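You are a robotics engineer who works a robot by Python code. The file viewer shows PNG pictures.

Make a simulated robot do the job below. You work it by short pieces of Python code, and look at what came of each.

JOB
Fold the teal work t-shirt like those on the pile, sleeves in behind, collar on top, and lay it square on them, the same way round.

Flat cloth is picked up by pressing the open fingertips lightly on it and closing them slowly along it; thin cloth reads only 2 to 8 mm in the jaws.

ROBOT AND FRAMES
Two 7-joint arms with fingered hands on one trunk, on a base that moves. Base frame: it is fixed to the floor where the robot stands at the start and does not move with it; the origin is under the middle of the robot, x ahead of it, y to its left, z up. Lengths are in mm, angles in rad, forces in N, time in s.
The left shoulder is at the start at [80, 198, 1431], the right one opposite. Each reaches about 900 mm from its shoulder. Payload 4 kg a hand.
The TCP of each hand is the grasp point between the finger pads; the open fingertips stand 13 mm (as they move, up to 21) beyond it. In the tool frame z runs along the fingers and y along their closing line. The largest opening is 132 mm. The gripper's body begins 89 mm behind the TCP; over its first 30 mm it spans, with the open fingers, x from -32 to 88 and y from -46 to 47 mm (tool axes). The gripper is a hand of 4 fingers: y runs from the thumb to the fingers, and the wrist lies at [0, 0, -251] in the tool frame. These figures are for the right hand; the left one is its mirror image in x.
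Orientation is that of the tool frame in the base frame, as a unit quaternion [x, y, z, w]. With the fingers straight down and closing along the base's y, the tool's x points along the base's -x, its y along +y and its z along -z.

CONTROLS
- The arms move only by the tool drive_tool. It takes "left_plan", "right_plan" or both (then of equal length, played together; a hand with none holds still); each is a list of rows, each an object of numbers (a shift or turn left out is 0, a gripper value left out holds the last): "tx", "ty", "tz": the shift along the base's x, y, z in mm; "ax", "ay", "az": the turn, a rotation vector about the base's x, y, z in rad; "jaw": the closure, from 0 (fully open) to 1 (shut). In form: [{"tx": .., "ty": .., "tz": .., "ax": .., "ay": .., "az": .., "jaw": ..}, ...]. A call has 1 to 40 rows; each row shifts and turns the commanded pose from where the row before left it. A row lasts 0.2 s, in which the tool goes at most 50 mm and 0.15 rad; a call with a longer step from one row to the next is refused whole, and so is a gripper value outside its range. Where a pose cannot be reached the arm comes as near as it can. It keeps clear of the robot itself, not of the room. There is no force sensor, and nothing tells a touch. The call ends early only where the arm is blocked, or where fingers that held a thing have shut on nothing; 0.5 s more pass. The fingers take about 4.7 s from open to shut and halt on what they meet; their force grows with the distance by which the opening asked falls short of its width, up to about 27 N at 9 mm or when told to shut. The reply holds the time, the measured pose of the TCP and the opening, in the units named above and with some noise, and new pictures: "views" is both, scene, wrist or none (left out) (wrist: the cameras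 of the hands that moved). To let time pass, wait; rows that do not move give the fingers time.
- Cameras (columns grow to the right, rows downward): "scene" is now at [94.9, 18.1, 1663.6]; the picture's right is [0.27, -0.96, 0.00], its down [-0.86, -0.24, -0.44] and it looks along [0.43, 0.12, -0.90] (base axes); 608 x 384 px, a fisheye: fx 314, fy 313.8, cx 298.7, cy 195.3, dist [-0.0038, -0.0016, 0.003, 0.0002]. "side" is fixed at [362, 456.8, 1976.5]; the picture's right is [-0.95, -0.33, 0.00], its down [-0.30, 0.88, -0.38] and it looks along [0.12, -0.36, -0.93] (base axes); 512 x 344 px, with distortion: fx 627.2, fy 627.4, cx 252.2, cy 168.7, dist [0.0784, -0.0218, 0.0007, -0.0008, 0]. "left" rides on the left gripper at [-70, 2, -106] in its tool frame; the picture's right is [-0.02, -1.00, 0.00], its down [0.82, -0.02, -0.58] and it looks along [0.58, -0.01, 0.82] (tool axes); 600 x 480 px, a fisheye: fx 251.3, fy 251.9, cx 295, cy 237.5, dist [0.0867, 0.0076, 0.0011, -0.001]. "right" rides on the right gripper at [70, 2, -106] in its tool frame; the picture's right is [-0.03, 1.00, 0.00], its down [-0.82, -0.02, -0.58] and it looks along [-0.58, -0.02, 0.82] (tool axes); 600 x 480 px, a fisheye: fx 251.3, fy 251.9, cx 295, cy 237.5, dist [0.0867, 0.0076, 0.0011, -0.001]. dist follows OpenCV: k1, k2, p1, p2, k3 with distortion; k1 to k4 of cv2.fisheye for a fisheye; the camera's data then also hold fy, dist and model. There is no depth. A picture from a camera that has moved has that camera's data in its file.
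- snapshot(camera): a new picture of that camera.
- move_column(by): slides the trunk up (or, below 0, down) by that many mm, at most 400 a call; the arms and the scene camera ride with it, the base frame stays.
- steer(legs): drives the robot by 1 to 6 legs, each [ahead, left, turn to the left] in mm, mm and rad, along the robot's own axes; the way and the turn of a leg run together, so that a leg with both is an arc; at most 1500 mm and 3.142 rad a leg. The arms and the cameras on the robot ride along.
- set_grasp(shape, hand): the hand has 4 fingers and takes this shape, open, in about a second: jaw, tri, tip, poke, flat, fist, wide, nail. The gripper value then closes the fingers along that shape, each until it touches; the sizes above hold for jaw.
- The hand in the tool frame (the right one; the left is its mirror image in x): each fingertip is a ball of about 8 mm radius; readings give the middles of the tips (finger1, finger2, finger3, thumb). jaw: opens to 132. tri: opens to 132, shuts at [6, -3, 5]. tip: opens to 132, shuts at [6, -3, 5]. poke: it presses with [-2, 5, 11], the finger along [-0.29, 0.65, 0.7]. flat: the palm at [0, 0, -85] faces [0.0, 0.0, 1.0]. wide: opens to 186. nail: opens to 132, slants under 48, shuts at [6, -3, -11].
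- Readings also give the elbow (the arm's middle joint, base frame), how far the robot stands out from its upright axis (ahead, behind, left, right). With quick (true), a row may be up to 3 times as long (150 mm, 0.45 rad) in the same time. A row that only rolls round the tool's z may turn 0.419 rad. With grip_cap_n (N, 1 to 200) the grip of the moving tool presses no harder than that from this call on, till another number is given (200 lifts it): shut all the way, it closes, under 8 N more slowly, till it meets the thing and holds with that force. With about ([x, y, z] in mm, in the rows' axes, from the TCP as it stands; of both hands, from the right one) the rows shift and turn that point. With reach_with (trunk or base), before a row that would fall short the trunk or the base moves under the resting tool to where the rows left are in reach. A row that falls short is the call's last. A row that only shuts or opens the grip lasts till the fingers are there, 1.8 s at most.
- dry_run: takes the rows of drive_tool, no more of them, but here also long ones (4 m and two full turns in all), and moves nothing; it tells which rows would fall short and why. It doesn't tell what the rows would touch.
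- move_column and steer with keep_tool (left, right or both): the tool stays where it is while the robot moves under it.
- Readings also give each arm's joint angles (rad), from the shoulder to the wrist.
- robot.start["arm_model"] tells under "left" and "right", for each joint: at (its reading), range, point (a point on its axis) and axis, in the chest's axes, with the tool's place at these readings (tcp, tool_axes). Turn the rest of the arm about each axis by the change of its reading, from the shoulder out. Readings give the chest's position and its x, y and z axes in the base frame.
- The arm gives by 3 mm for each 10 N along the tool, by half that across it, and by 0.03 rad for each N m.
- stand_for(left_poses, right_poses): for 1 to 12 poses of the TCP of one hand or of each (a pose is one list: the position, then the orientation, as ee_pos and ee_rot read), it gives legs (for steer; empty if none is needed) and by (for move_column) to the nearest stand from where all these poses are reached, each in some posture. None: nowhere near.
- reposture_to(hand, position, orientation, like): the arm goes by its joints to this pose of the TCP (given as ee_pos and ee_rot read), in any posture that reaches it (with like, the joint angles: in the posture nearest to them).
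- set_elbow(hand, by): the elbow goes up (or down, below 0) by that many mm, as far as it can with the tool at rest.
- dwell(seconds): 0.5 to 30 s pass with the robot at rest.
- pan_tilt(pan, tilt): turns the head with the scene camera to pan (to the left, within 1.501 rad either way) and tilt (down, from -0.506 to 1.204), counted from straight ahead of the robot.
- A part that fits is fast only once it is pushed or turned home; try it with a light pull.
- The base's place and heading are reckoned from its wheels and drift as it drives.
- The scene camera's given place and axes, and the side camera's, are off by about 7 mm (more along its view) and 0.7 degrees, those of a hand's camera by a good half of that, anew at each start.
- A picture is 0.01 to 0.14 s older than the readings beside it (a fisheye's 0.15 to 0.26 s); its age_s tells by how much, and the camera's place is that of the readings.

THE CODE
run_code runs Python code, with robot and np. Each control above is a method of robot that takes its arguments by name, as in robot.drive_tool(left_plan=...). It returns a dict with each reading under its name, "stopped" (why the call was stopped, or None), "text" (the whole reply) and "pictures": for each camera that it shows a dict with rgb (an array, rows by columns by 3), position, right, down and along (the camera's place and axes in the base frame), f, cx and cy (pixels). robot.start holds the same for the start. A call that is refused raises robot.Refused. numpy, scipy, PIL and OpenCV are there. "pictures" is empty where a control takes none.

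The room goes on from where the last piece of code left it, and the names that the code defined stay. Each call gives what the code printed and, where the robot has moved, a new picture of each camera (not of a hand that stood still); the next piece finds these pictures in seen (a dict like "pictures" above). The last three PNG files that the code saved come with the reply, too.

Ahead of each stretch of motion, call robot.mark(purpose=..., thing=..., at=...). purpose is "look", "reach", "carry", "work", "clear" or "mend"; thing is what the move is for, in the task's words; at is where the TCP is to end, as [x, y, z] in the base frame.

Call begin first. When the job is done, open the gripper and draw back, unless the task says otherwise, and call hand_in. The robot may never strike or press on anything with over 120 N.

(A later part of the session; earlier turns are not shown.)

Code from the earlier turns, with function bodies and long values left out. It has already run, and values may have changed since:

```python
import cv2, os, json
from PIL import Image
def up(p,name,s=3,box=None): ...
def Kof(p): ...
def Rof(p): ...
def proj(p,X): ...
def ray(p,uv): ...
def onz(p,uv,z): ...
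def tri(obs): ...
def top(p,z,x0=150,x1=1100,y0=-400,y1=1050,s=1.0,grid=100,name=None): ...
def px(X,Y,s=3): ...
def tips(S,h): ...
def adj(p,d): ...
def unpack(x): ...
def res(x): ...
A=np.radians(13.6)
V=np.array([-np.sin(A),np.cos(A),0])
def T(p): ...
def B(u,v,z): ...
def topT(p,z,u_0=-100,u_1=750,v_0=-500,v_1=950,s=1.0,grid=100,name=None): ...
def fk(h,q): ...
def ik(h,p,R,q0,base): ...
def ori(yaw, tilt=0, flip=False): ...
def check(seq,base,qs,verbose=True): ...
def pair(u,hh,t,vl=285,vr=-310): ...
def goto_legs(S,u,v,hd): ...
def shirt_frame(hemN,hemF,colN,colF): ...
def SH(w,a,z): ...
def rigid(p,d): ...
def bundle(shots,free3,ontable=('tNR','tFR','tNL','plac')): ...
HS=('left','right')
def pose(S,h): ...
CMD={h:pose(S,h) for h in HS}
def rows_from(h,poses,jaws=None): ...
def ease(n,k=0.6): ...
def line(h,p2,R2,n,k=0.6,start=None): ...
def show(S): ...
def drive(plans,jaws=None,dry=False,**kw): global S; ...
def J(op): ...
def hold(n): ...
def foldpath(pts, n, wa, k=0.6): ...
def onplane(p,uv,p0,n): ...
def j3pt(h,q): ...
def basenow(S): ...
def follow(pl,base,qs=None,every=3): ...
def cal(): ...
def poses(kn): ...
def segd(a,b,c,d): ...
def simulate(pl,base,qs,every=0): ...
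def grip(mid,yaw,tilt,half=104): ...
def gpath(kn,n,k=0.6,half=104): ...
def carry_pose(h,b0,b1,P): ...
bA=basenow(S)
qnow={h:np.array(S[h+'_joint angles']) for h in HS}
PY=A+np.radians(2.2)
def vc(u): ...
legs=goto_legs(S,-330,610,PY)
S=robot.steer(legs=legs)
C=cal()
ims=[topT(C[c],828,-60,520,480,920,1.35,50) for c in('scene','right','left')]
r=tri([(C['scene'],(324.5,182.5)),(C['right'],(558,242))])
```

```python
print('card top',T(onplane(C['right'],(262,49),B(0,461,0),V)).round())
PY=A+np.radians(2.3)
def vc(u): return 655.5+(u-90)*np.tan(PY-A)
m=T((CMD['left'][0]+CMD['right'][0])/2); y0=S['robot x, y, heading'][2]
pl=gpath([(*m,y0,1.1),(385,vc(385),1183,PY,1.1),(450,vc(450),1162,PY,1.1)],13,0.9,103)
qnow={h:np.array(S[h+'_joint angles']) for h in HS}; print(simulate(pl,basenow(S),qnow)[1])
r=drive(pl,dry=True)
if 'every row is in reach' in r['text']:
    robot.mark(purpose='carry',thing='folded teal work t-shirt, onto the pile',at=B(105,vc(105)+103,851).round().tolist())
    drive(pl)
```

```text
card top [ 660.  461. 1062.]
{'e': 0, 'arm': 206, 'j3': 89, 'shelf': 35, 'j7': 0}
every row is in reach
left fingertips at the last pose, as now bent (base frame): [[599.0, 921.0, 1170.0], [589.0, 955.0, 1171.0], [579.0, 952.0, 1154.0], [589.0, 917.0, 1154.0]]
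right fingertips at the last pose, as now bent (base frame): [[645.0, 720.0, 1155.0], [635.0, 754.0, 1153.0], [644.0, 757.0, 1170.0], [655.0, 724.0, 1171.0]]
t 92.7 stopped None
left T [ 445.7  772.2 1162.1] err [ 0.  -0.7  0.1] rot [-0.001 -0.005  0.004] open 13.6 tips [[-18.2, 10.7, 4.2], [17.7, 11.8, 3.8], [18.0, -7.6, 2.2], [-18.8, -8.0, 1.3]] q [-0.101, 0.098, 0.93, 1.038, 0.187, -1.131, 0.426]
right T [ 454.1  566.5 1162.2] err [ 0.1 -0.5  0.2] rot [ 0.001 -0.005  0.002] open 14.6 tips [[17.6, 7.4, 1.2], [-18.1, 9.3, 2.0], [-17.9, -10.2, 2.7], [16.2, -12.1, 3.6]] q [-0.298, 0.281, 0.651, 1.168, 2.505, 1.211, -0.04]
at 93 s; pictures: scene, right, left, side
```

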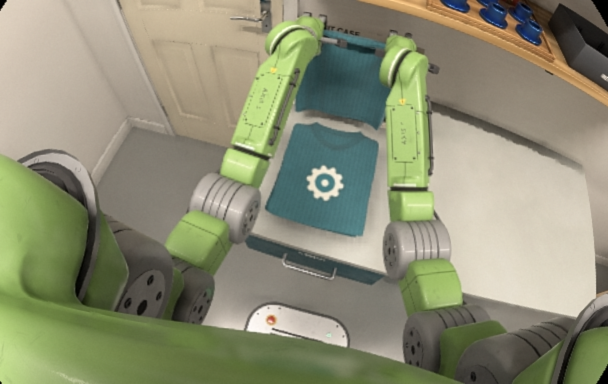

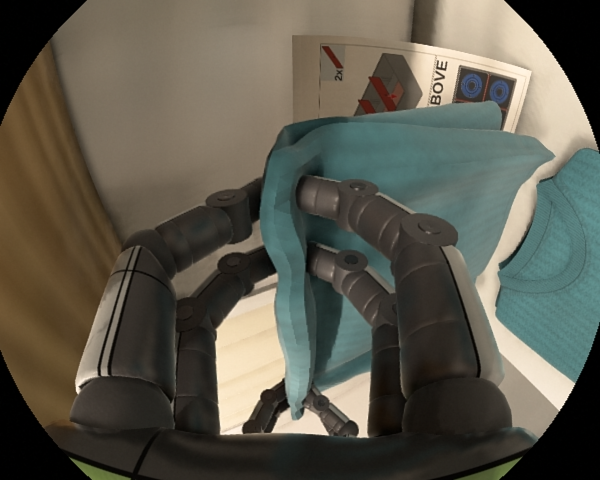

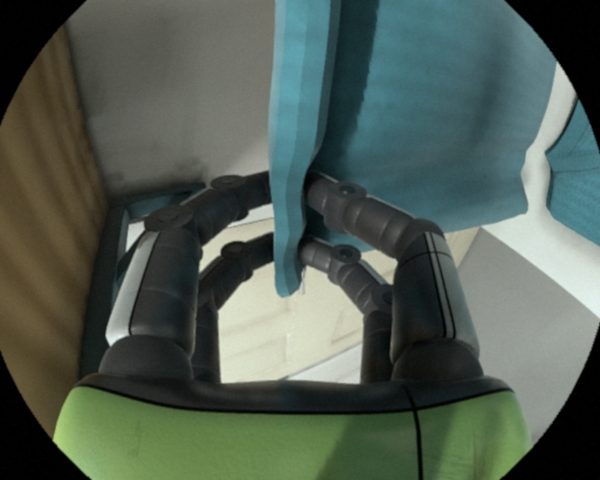

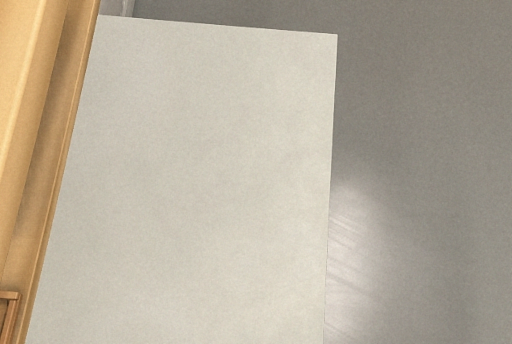

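```python
C=cal(); P11=dict(seen)
ims=[topT(C[c],828,0,520,480,880,1.55,50) for c in('scene','right','left')]
Image.fromarray(np.hstack(ims)).save('t1.png')
r=tri([(C['right'],(554,156)),(C['scene'],(377,130))]); print('hem R',T(r[0]).round(),r[1])
r=tri([(C['left'],(528,212)),(C['scene'],(295,111))]); print('hem L',T(r[0]).round(),r[1])
```

```text
hem R [425. 546. 866.] [1.3, 1.3]
hem L [410. 808. 869.] [2.1, 2.1]
at 93 s; pictures: t1.png
```

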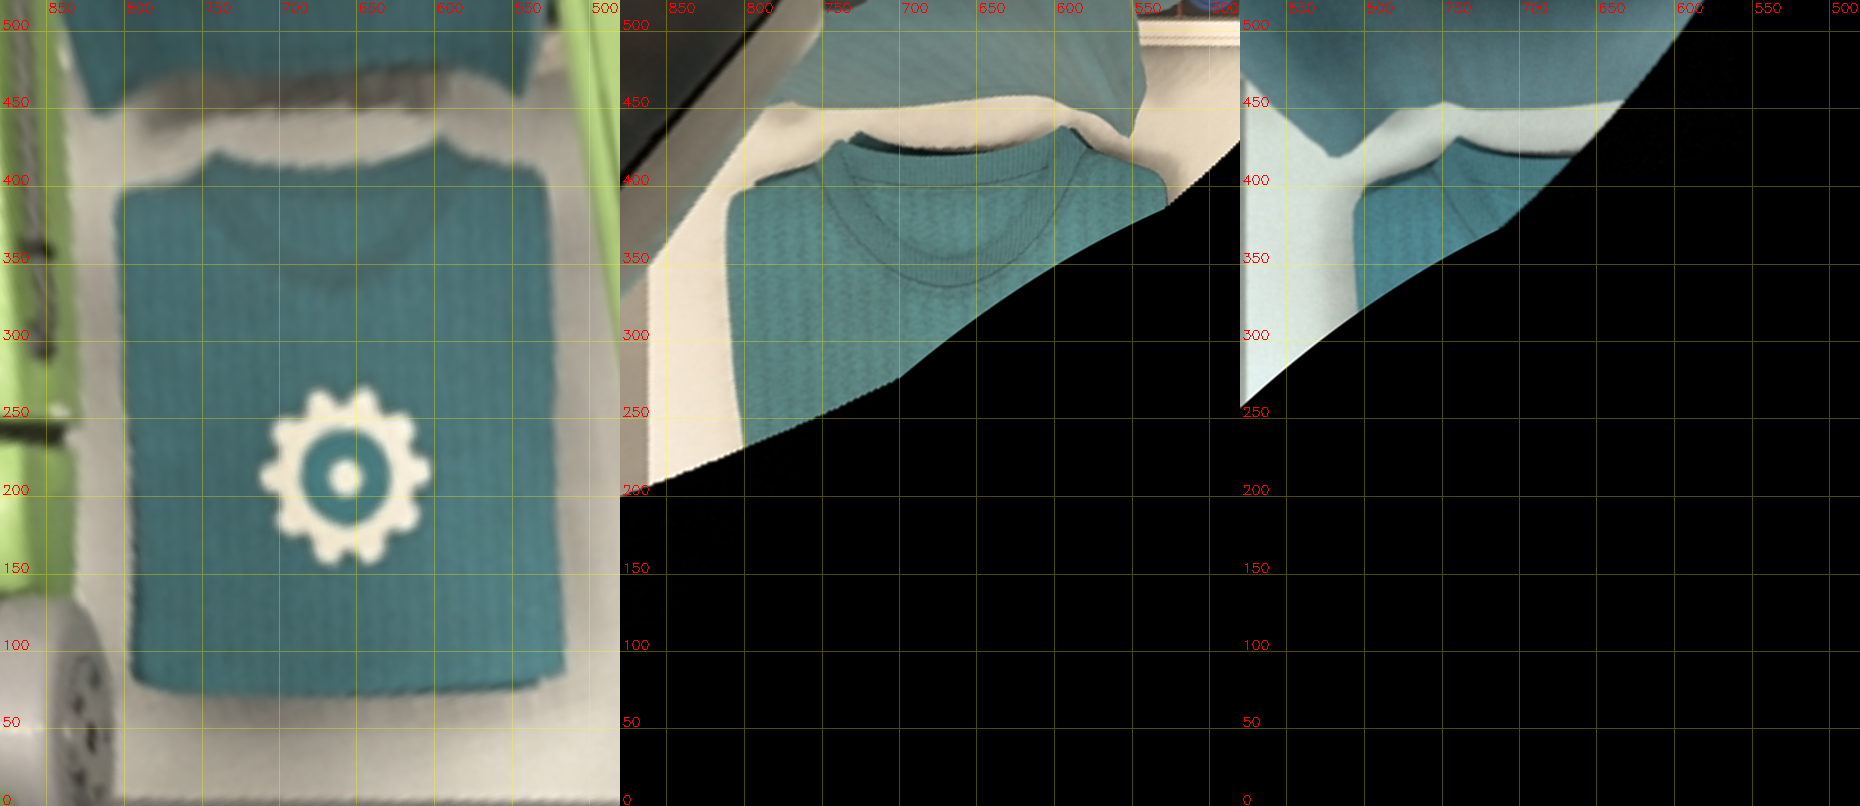

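```python
kn=[(450,1162,1.1),(444,1130,1.08),(425,1108,1.05),(380,1080,1.0),(307,1028,.88),(220,950,.68),(143,882,.47),(103,853,.36)]
pl=gpath([(u,vc(u),z,PY,t) for u,z,t in kn],32,0.6,103)
qnow={h:np.array(S[h+'_joint angles']) for h in HS}; w=simulate(pl,basenow(S),qnow)[1]; print(w)
r=drive(pl,dry=True)
if 'every row is in reach' in r['text'] and w['j3']>55:
    robot.mark(purpose='carry',thing='folded teal work t-shirt, onto the pile',at=pl['left'][-1][0].round().tolist())
    drive(pl)
```

```text
{'e': 0, 'arm': 206, 'j3': 79, 'shelf': 48, 'j7': 0}
every row is in reach
left fingertips at the last pose, as now bent (base frame): [[268.0, 826.0, 853.0], [259.0, 861.0, 853.0], [240.0, 856.0, 848.0], [251.0, 820.0, 848.0]]
right fingertips at the last pose, as now bent (base frame): [[307.0, 624.0, 849.0], [296.0, 658.0, 848.0], [313.0, 663.0, 854.0], [325.0, 630.0, 853.0]]
t 100.5 stopped None
left T [ 99.4 757.7 855.7] err [ 0.8 -1.1  2.7] rot [ 0.001 -0.009  0.001] open 12.4 tips [[-17.5, 10.0, 3.5], [17.5, 10.3, 2.6], [18.2, -10.2, 3.2], [-19.1, -10.1, 3.4]] q [-0.185, -0.799, 1.014, 1.4, 0.36, -1.485, 0.63]
right T [108.3 552.7 857.2] err [ 1.3 -0.1  4.2] rot [ 0.002 -0.007  0.001] open 13.6 tips [[17.9, 10.6, 2.9], [-18.0, 9.4, 3.6], [-18.0, -8.4, 2.7], [17.8, -11.7, 3.3]] q [-0.51, -0.497, 0.675, 1.55, 2.454, 1.684, -0.007]
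at 101 s; pictures: scene, right, left, side
```

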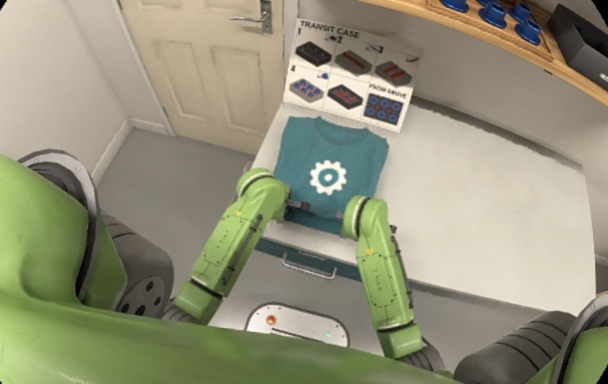

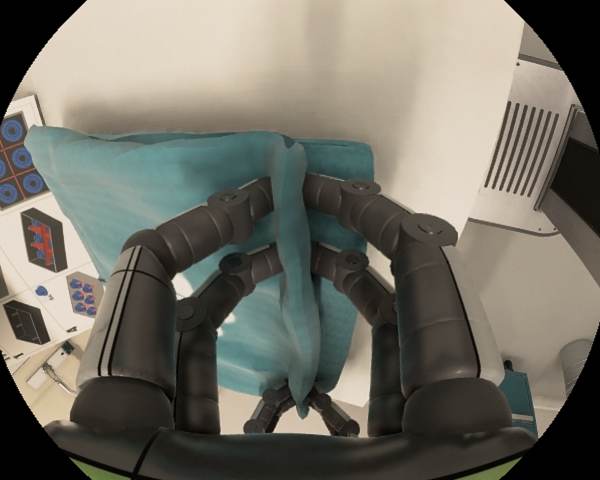

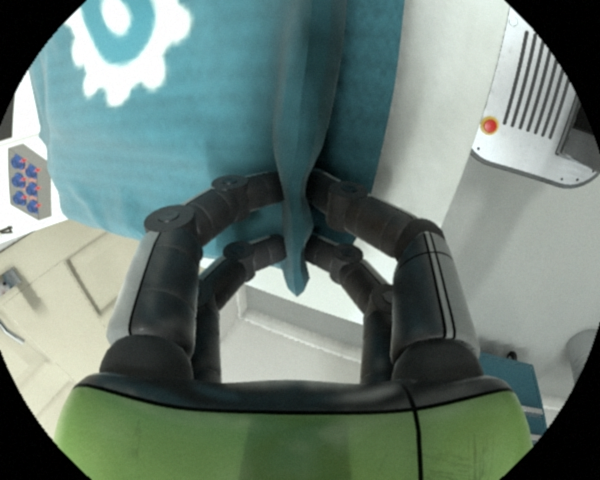

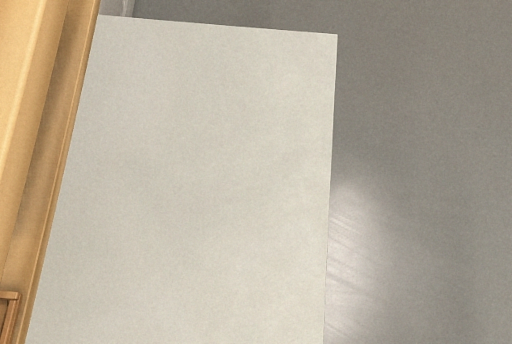

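```python
C=cal(); P12=dict(seen)
ims=[topT(C[c],z,0,520,480,880,1.55,50) for c,z in(('scene',848),('right',840),('left',840))]
Image.fromarray(np.hstack(ims)).save('t1.png')
up(seen['scene'],'s.png',7,(240,90,420,260)); up(seen['right'],'r.png',4,(0,80,400,420))
r=tri([(C['scene'],(328,177)),(C['left'],(117,17))]); print('logo',T(r[0]).round(),r[1])
r=tri([(C['scene'],(387,140)),(C['right'],(29,128))]); print('shoulder R',T(r[0]).round(),r[1])
r=tri([(C['scene'],(289,118)),(C['left'],(67,220))]); print('shoulder L',T(r[0]).round(),r[1])
```

```text
logo [216. 651. 856.] [0.5, 0.5]
shoulder R [408. 502. 853.] [3.0, 3.0]
shoulder L [376. 822. 868.] [2.5, 2.5]
at 101 s; pictures: t1.png, s.png, r.png
```

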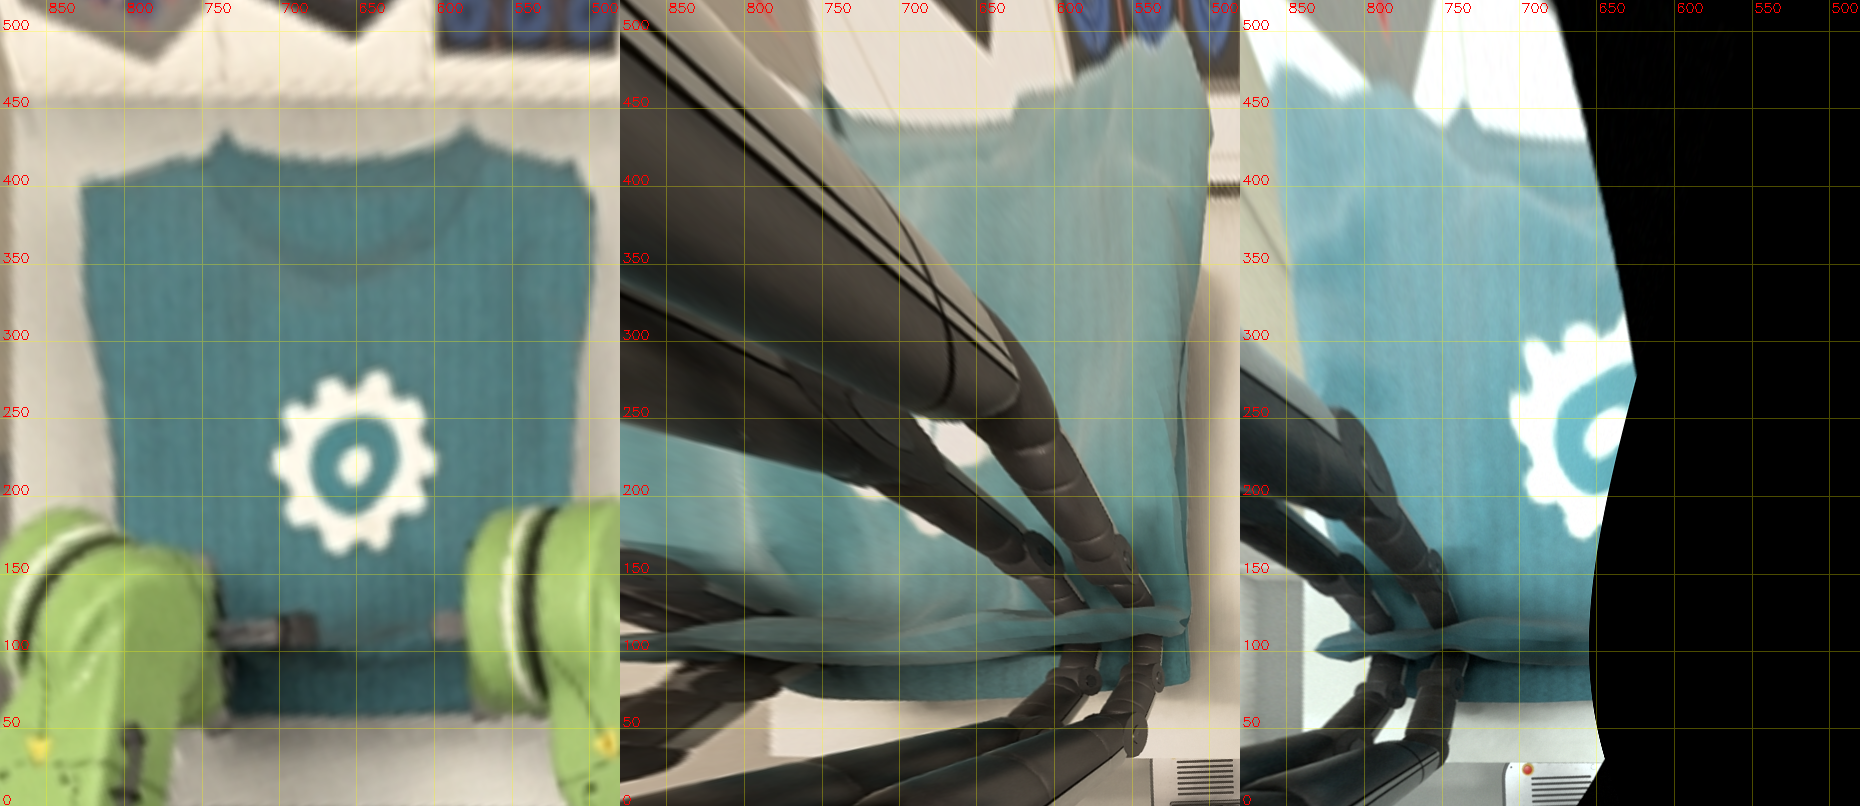

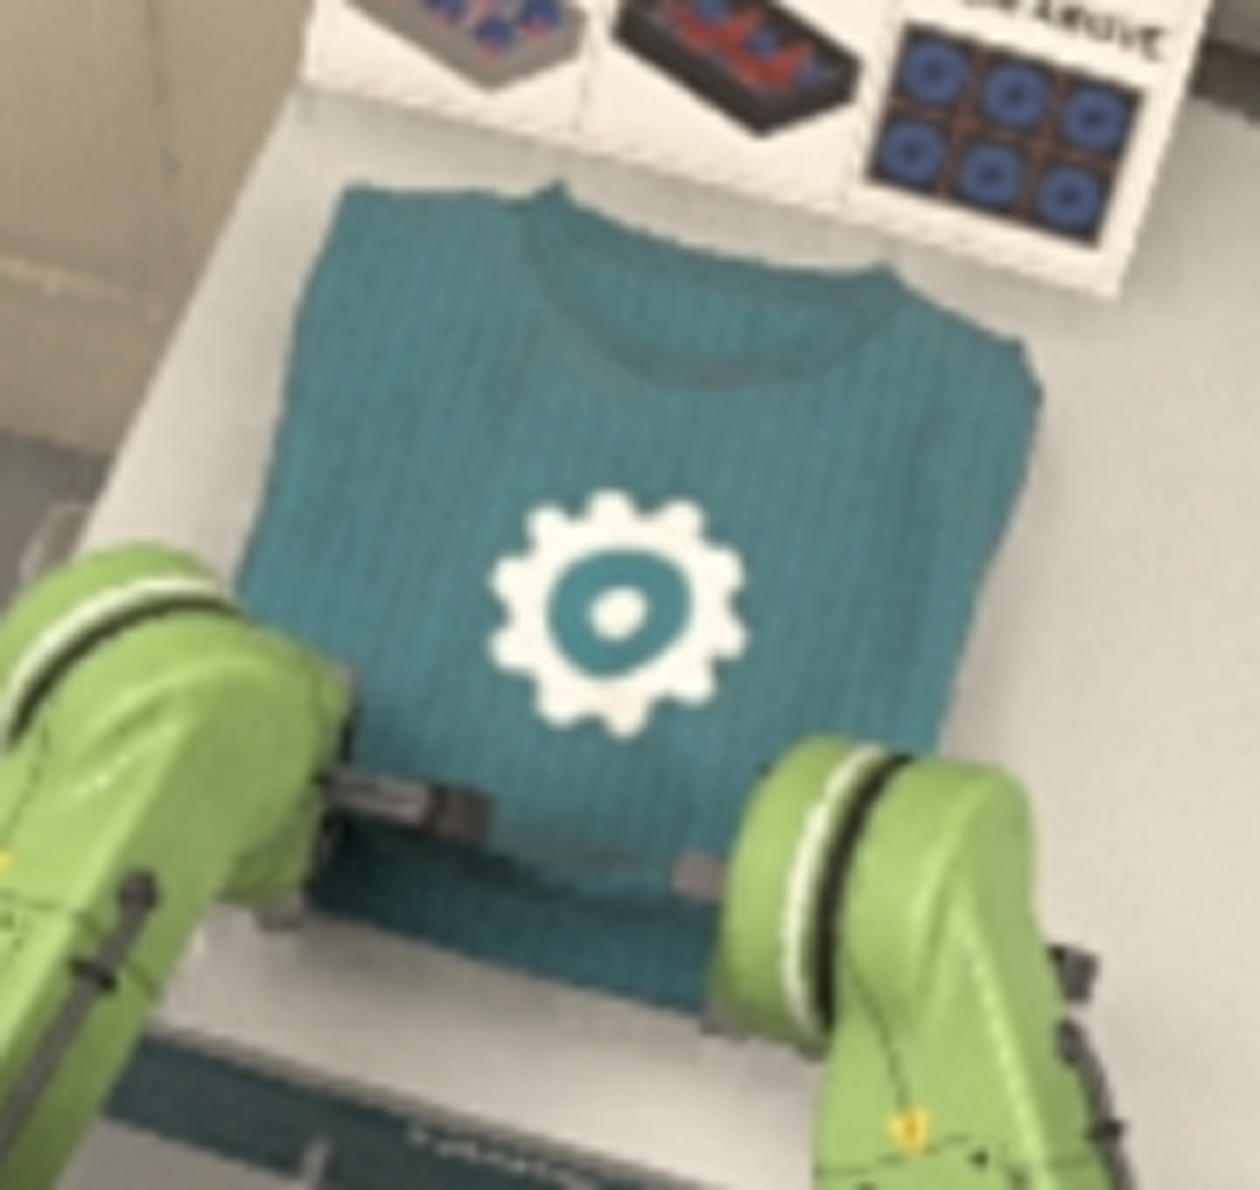

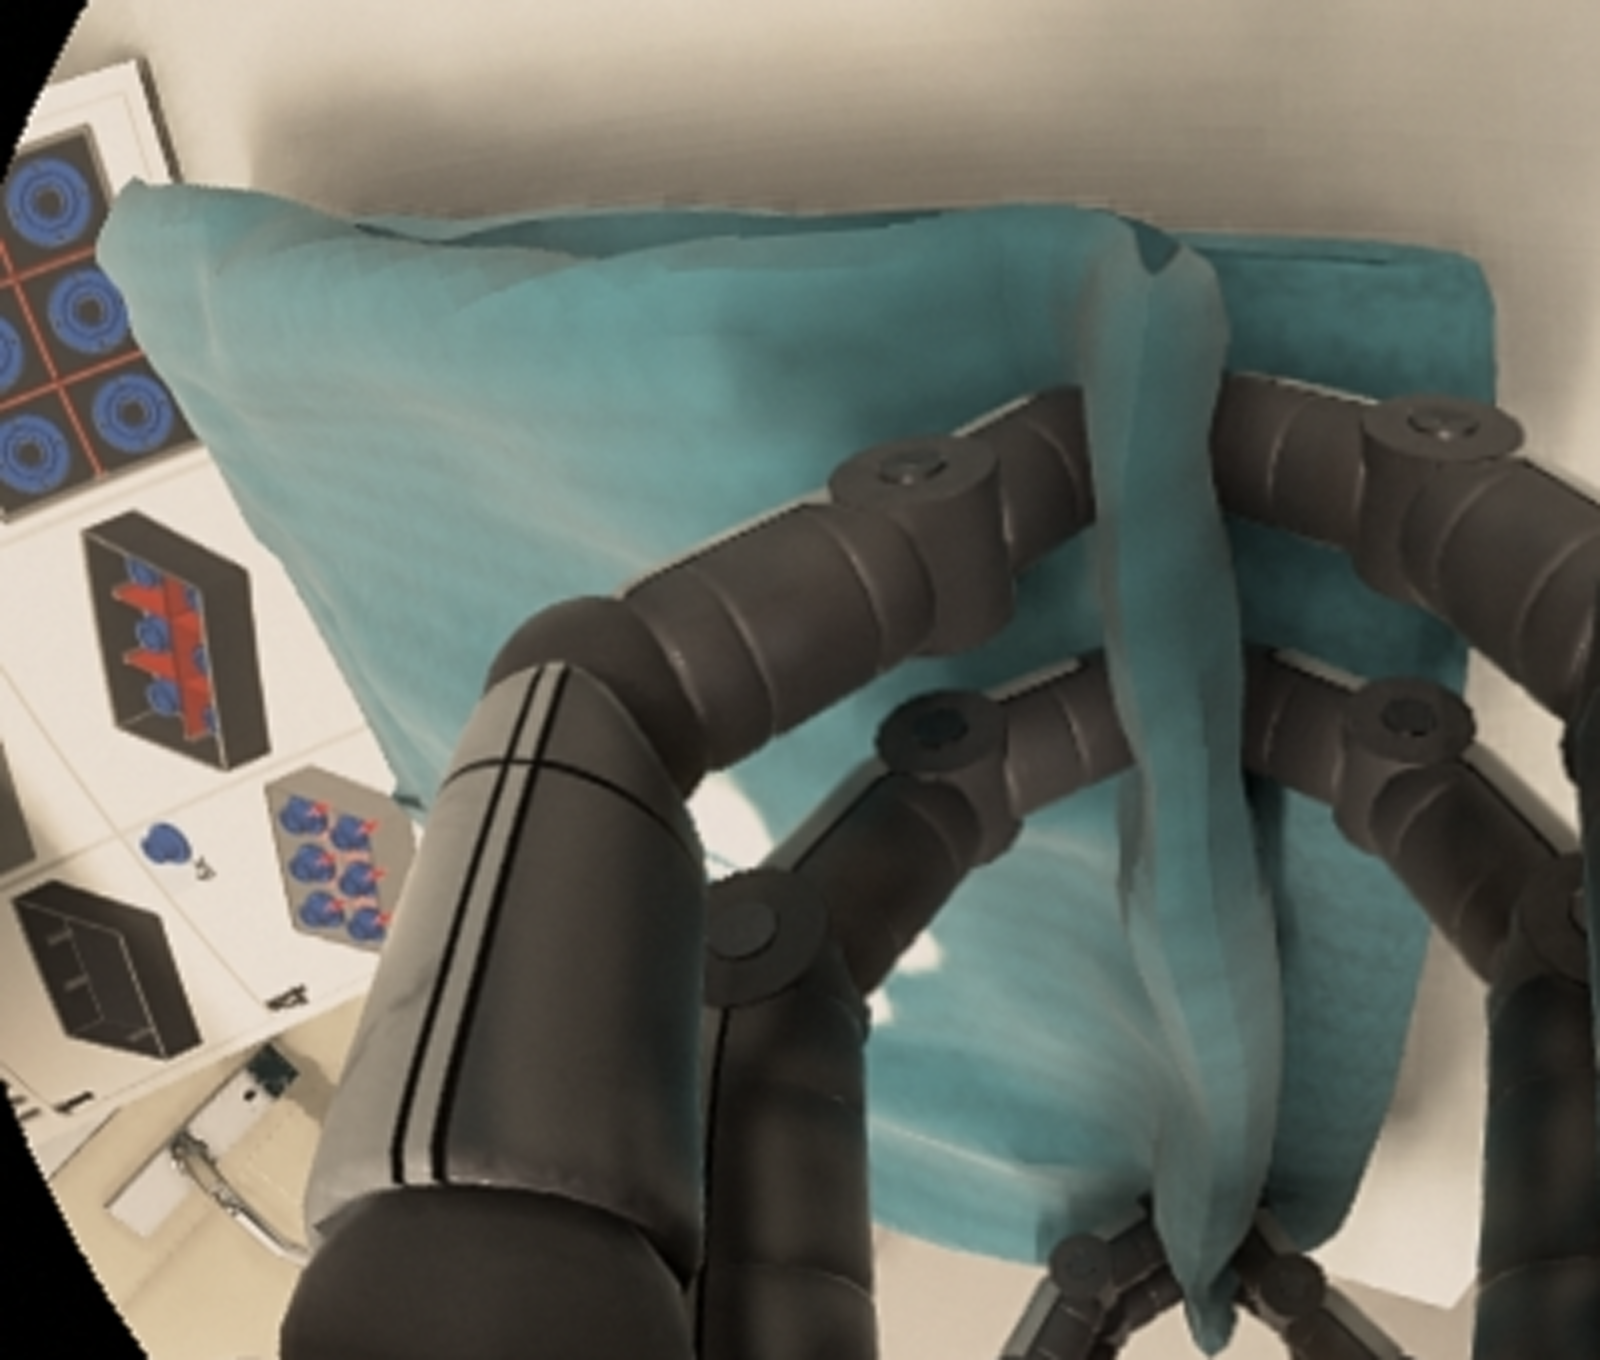

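```python
kn=[(103,857,.36),(101,858,.35),(98,859,.34),(95,860,.33),(92,861,.32),(89,862,.31),(86,863,.30),(83,864,.29),(80,865,.28),(77,866,.27),(74,870,.26),(71,880,.25),(69,896,.24),(68,916,.23),(68,934,.22),(68,944,.22)]
G=[grip(B(u,vc(u),z),PY,t,103) for u,z,t in kn]; pl={h:[g[h] for g in G] for h in HS}
qnow={h:np.array(S[h+'_joint angles']) for h in HS}; w=simulate(pl,basenow(S),qnow)[1]; print(w)
robot.mark(purpose='clear',thing='folded teal work t-shirt on the pile',at=pl['left'][-1][0].round().tolist())
if w['j3']>52: drive(pl,[None,J(12),J(18),J(24),J(30),J(36),J(42),J(48),J(54),J(60)]+[None]*6)
```

```text
{'e': 0, 'arm': 206, 'j3': 79, 'shelf': 280, 'j7': 0}
t 104.9 stopped None
left T [ 63.  756.9 943.7] err [-0.7 -0.8 -0.3] rot [-0.    -0.002 -0.001] open 58.9 tips [[-17.8, 38.0, 6.2], [18.3, 38.4, 5.2], [18.3, -37.0, 6.8], [-17.9, -38.1, 5.1]] q [-0.183, -0.906, 1.213, 1.552, 0.627, -2.011, 0.85]
right T [ 71.3 551.1 944.1] err [-0.6 -0.8  0.1] rot [-0.     0.001 -0.005] open 58.9 tips [[18.1, 37.6, 5.0], [-18.2, 38.6, 4.4], [-17.8, -38.1, 5.5], [19.3, -38.4, 6.2]] q [-0.511, -0.604, 0.946, 1.625, 2.248, 2.213, -0.305]
at 105 s; pictures: scene, right, left, side
```

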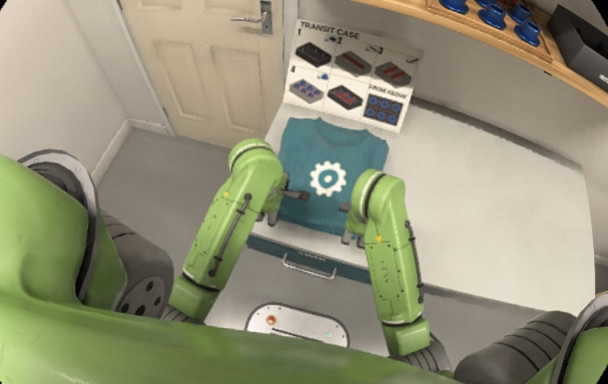

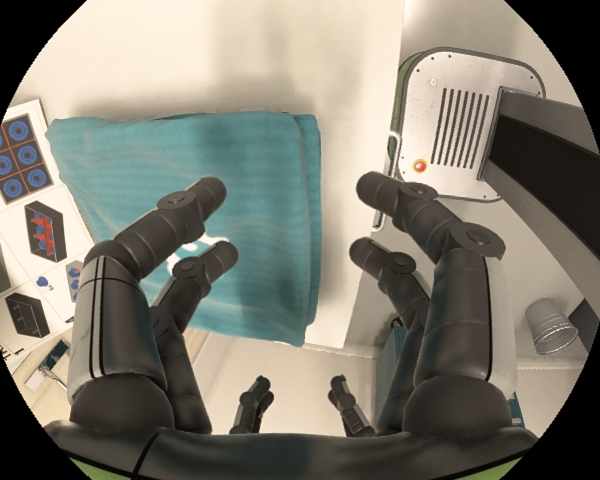

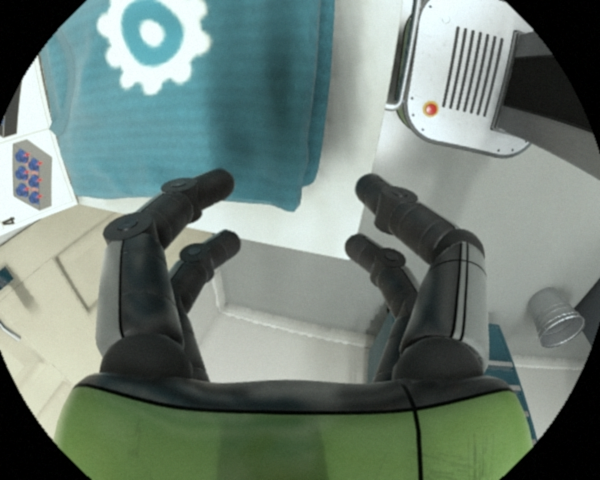

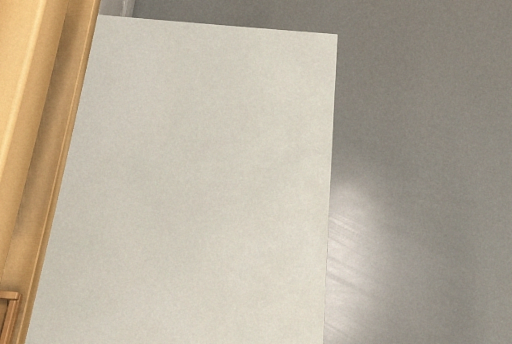

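```python
C=cal(); P13=dict(seen)
pile=np.array([(82,795),(72,740),(72,650),(84,516),(250,521),(405,527),(433,595),(412,665),(422,740),(397,805),(290,805),(200,797)],float)
def ovl(c,z):
    im=topT(C[c],z,0,520,470,870,1.55,50)
    pts=np.stack([(870-pile[:,1])*1.55,(520-pile[:,0])*1.55],-1).astype(np.int32); cv2.polylines(im,[pts],True,(255,0,0),1); return im
Image.fromarray(np.hstack([ovl('scene',853),ovl('right',850),ovl('left',850)])).save('t1.png')
up(seen['right'],'r.png',4,(20,80,360,370)); up(seen['left'],'l.png',4,(20,0,360,260))
r=tri([(C['scene'],(328,178)),(C['left'],(152,32))]); print('logo',T(r[0]).round(),r[1])
r=tri([(C['scene'],(387,140)),(C['right'],(47,128))]); print('shoulder R',T(r[0]).round(),r[1])
r=tri([(C['scene'],(289,118)),(C['left'],(77,197))]); print('shoulder L',T(r[0]).round(),r[1])
r=tri([(C['right'],(302,347)),(C['left'],(293,211))]); print('fold L',T(r[0]).round(),r[1])
```

```text
logo [215. 650. 856.] [0.3, 0.3]
shoulder R [409. 505. 854.] [0.4, 0.4]
shoulder L [379. 821. 869.] [1.0, 1.0]
fold L [ 80. 797. 864.] [1.3, 1.3]
at 105 s; pictures: t1.png, r.png, l.png
```

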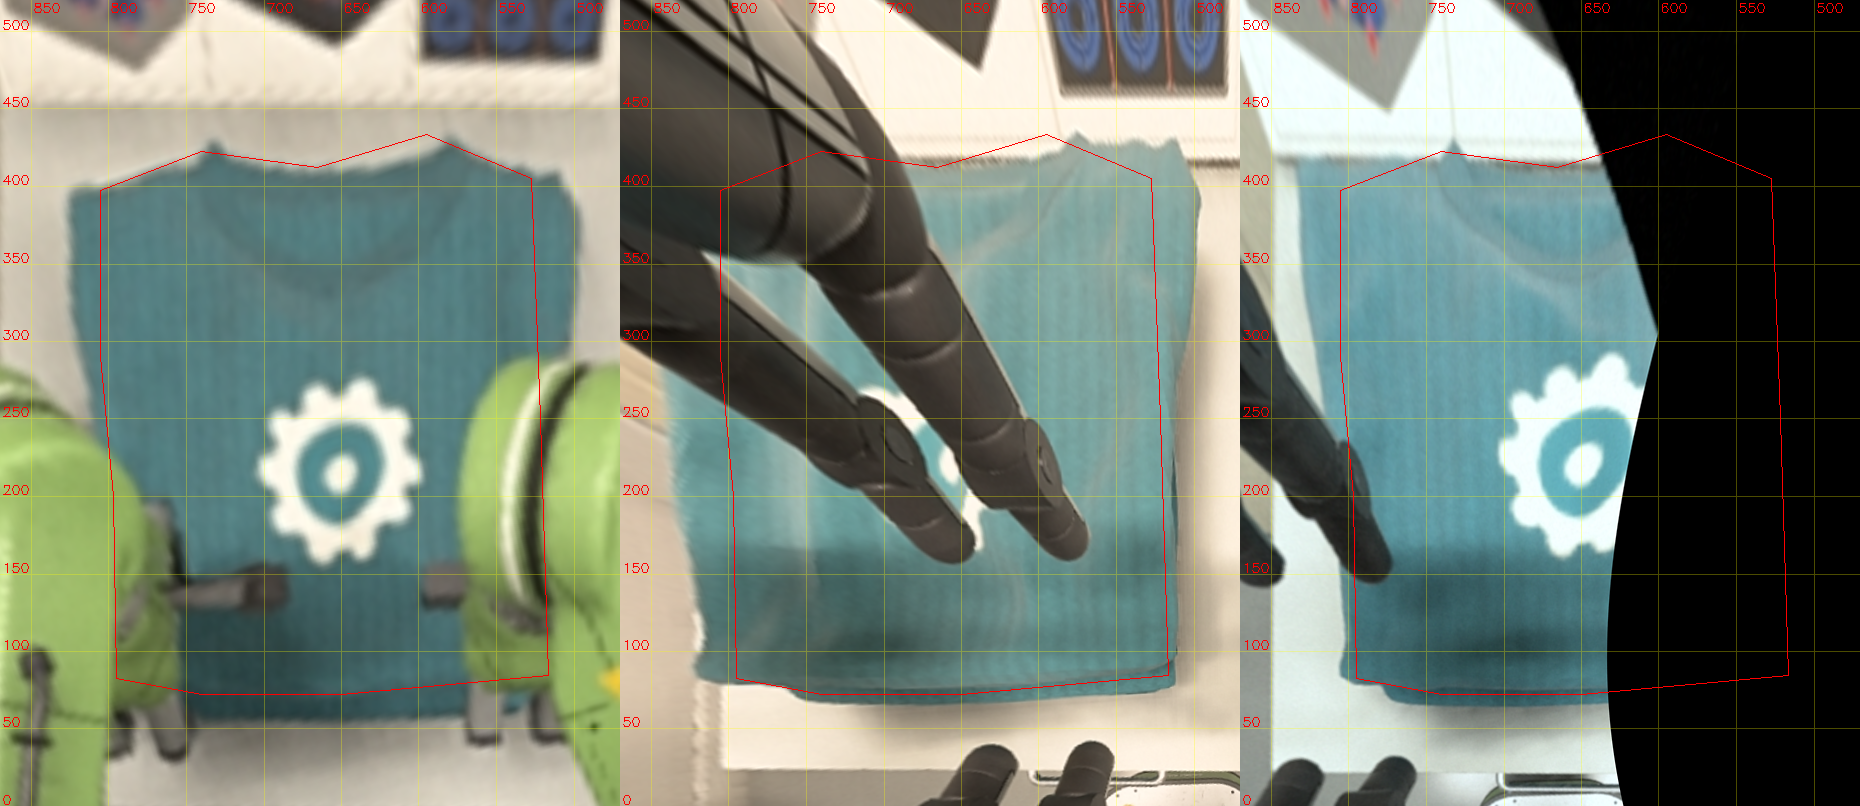

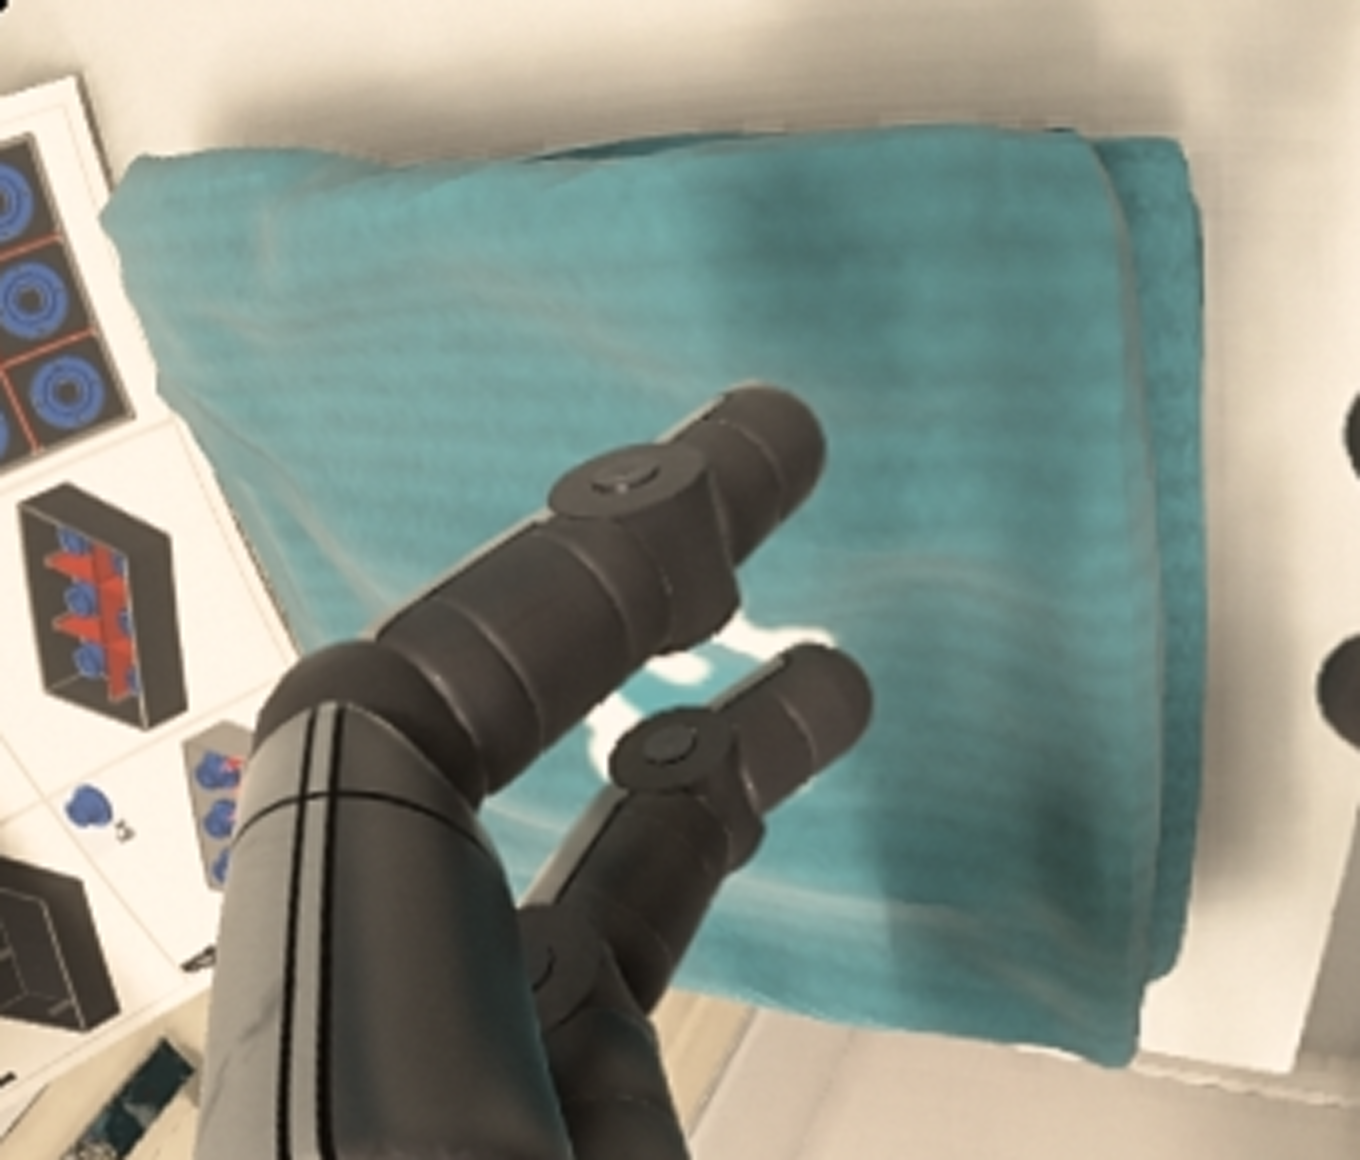

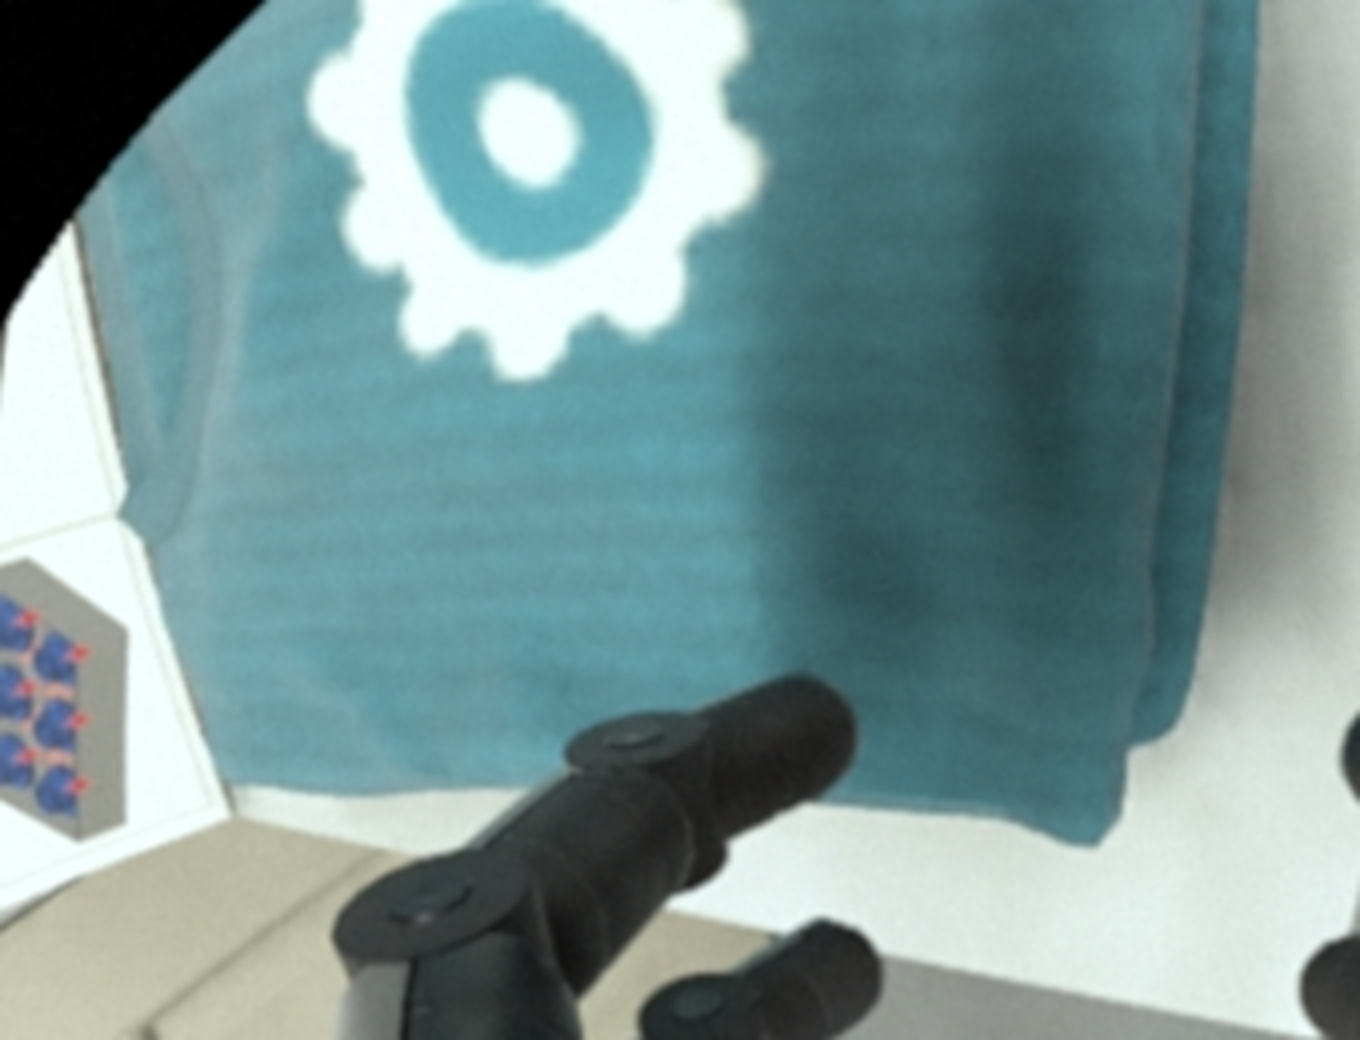

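```python
n=13
tg={'left':(B(40,790,1020),ori(PY,.25,True)),'right':(B(50,440,1020),ori(PY,.25,False))}
pl={h:line(h,*tg[h],n,0.8) for h in HS}
qnow={h:np.array(S[h+'_joint angles']) for h in HS}; w=simulate(pl,basenow(S),qnow,13)[1]; print(w)
if w['j3']<55:
    tg={'left':(B(50,765,1020),ori(PY,.2,True)),'right':(B(58,480,1020),ori(PY,.2,False))}
    pl={h:line(h,*tg[h],n,0.8) for h in HS}; w=simulate(pl,basenow(S),qnow,13)[1]; print(w)
if w['j3']>=55 and w['e']<2:
    robot.mark(purpose='clear',thing='folded teal work t-shirt on the pile',at=tg['left'][0].round().tolist())
    drive(pl,list(np.linspace(J(60),0,n+1)[1:]))
```

```text
12  | l [40, 790, 1020] e0 [-0.05, -1.1, 1.38, 1.74, 0.77, -2.22, 0.84] j3cl 62 | r [50, 440, 1020] e0 [-0.15, -0.93, 1.2, 1.85, 2.22, 2.37, -0.77] j3cl 75 arm 350
{'e': 0, 'arm': 210, 'j3': 62, 'shelf': 280, 'j7': 0}
t 108.6 stopped None
left T [  39.3  789.1 1019.7] err [-0.5 -1.  -0.3] rot [ 0.001  0.002 -0.   ] open 131.8 tips [[-18.1, 73.7, 6.0], [18.0, 73.8, 4.3], [18.6, -74.3, 4.7], [-18.1, -74.4, 4.7]] q [-0.065, -0.981, 1.26, 1.819, 0.853, -2.347, 0.934]
right T [  49.3  439.4 1020. ] err [-0.5 -0.7  0. ] rot [ 0.001 -0.003 -0.   ] open 131.8 tips [[18.4, 74.1, 4.8], [-17.5, 74.2, 5.2], [-17.5, -73.5, 5.4], [19.2, -73.9, 4.8]] q [-0.141, -0.956, 1.22, 1.848, 2.218, 2.37, -0.764]
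at 109 s; pictures: scene, right, left, side
```

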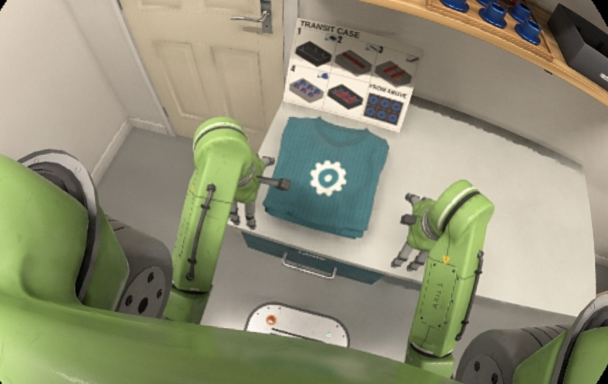

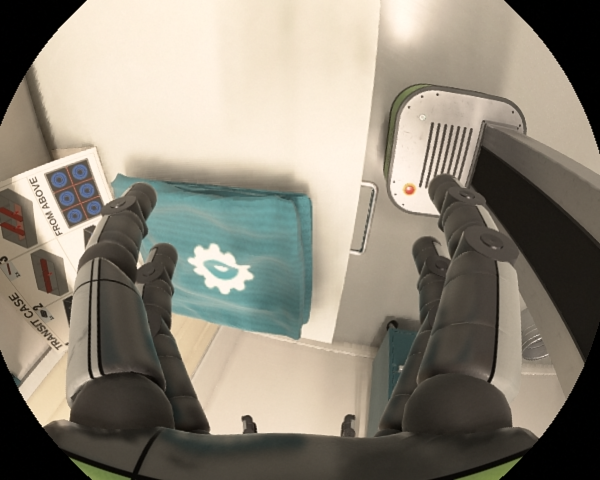

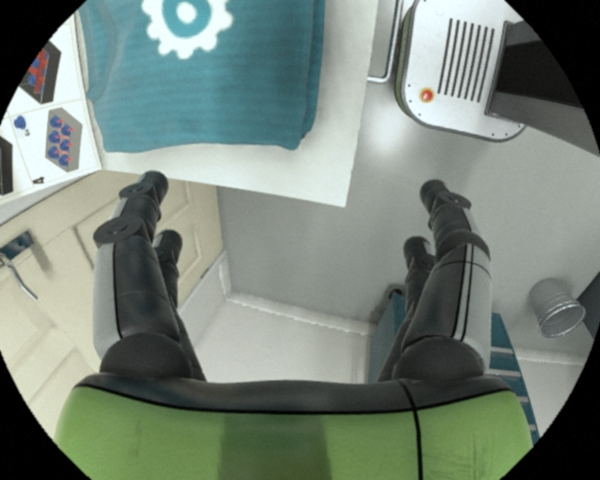

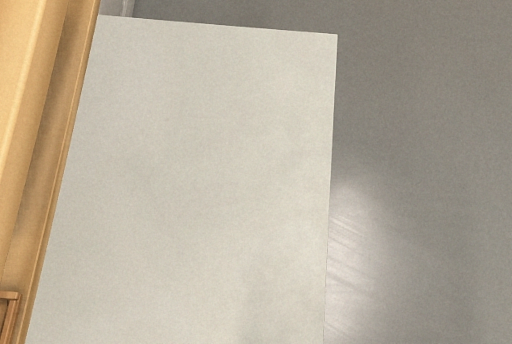

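```python
C=cal()
Image.fromarray(np.hstack([ovl('scene',855),ovl('right',855),ovl('left',858)])).save('t1.png')
up(seen['right'],'r.png',6,(95,150,335,350)); up(seen['scene'],'s.png',7,(245,95,410,255))
```

```text
at 109 s; pictures: t1.png, r.png, s.png
```

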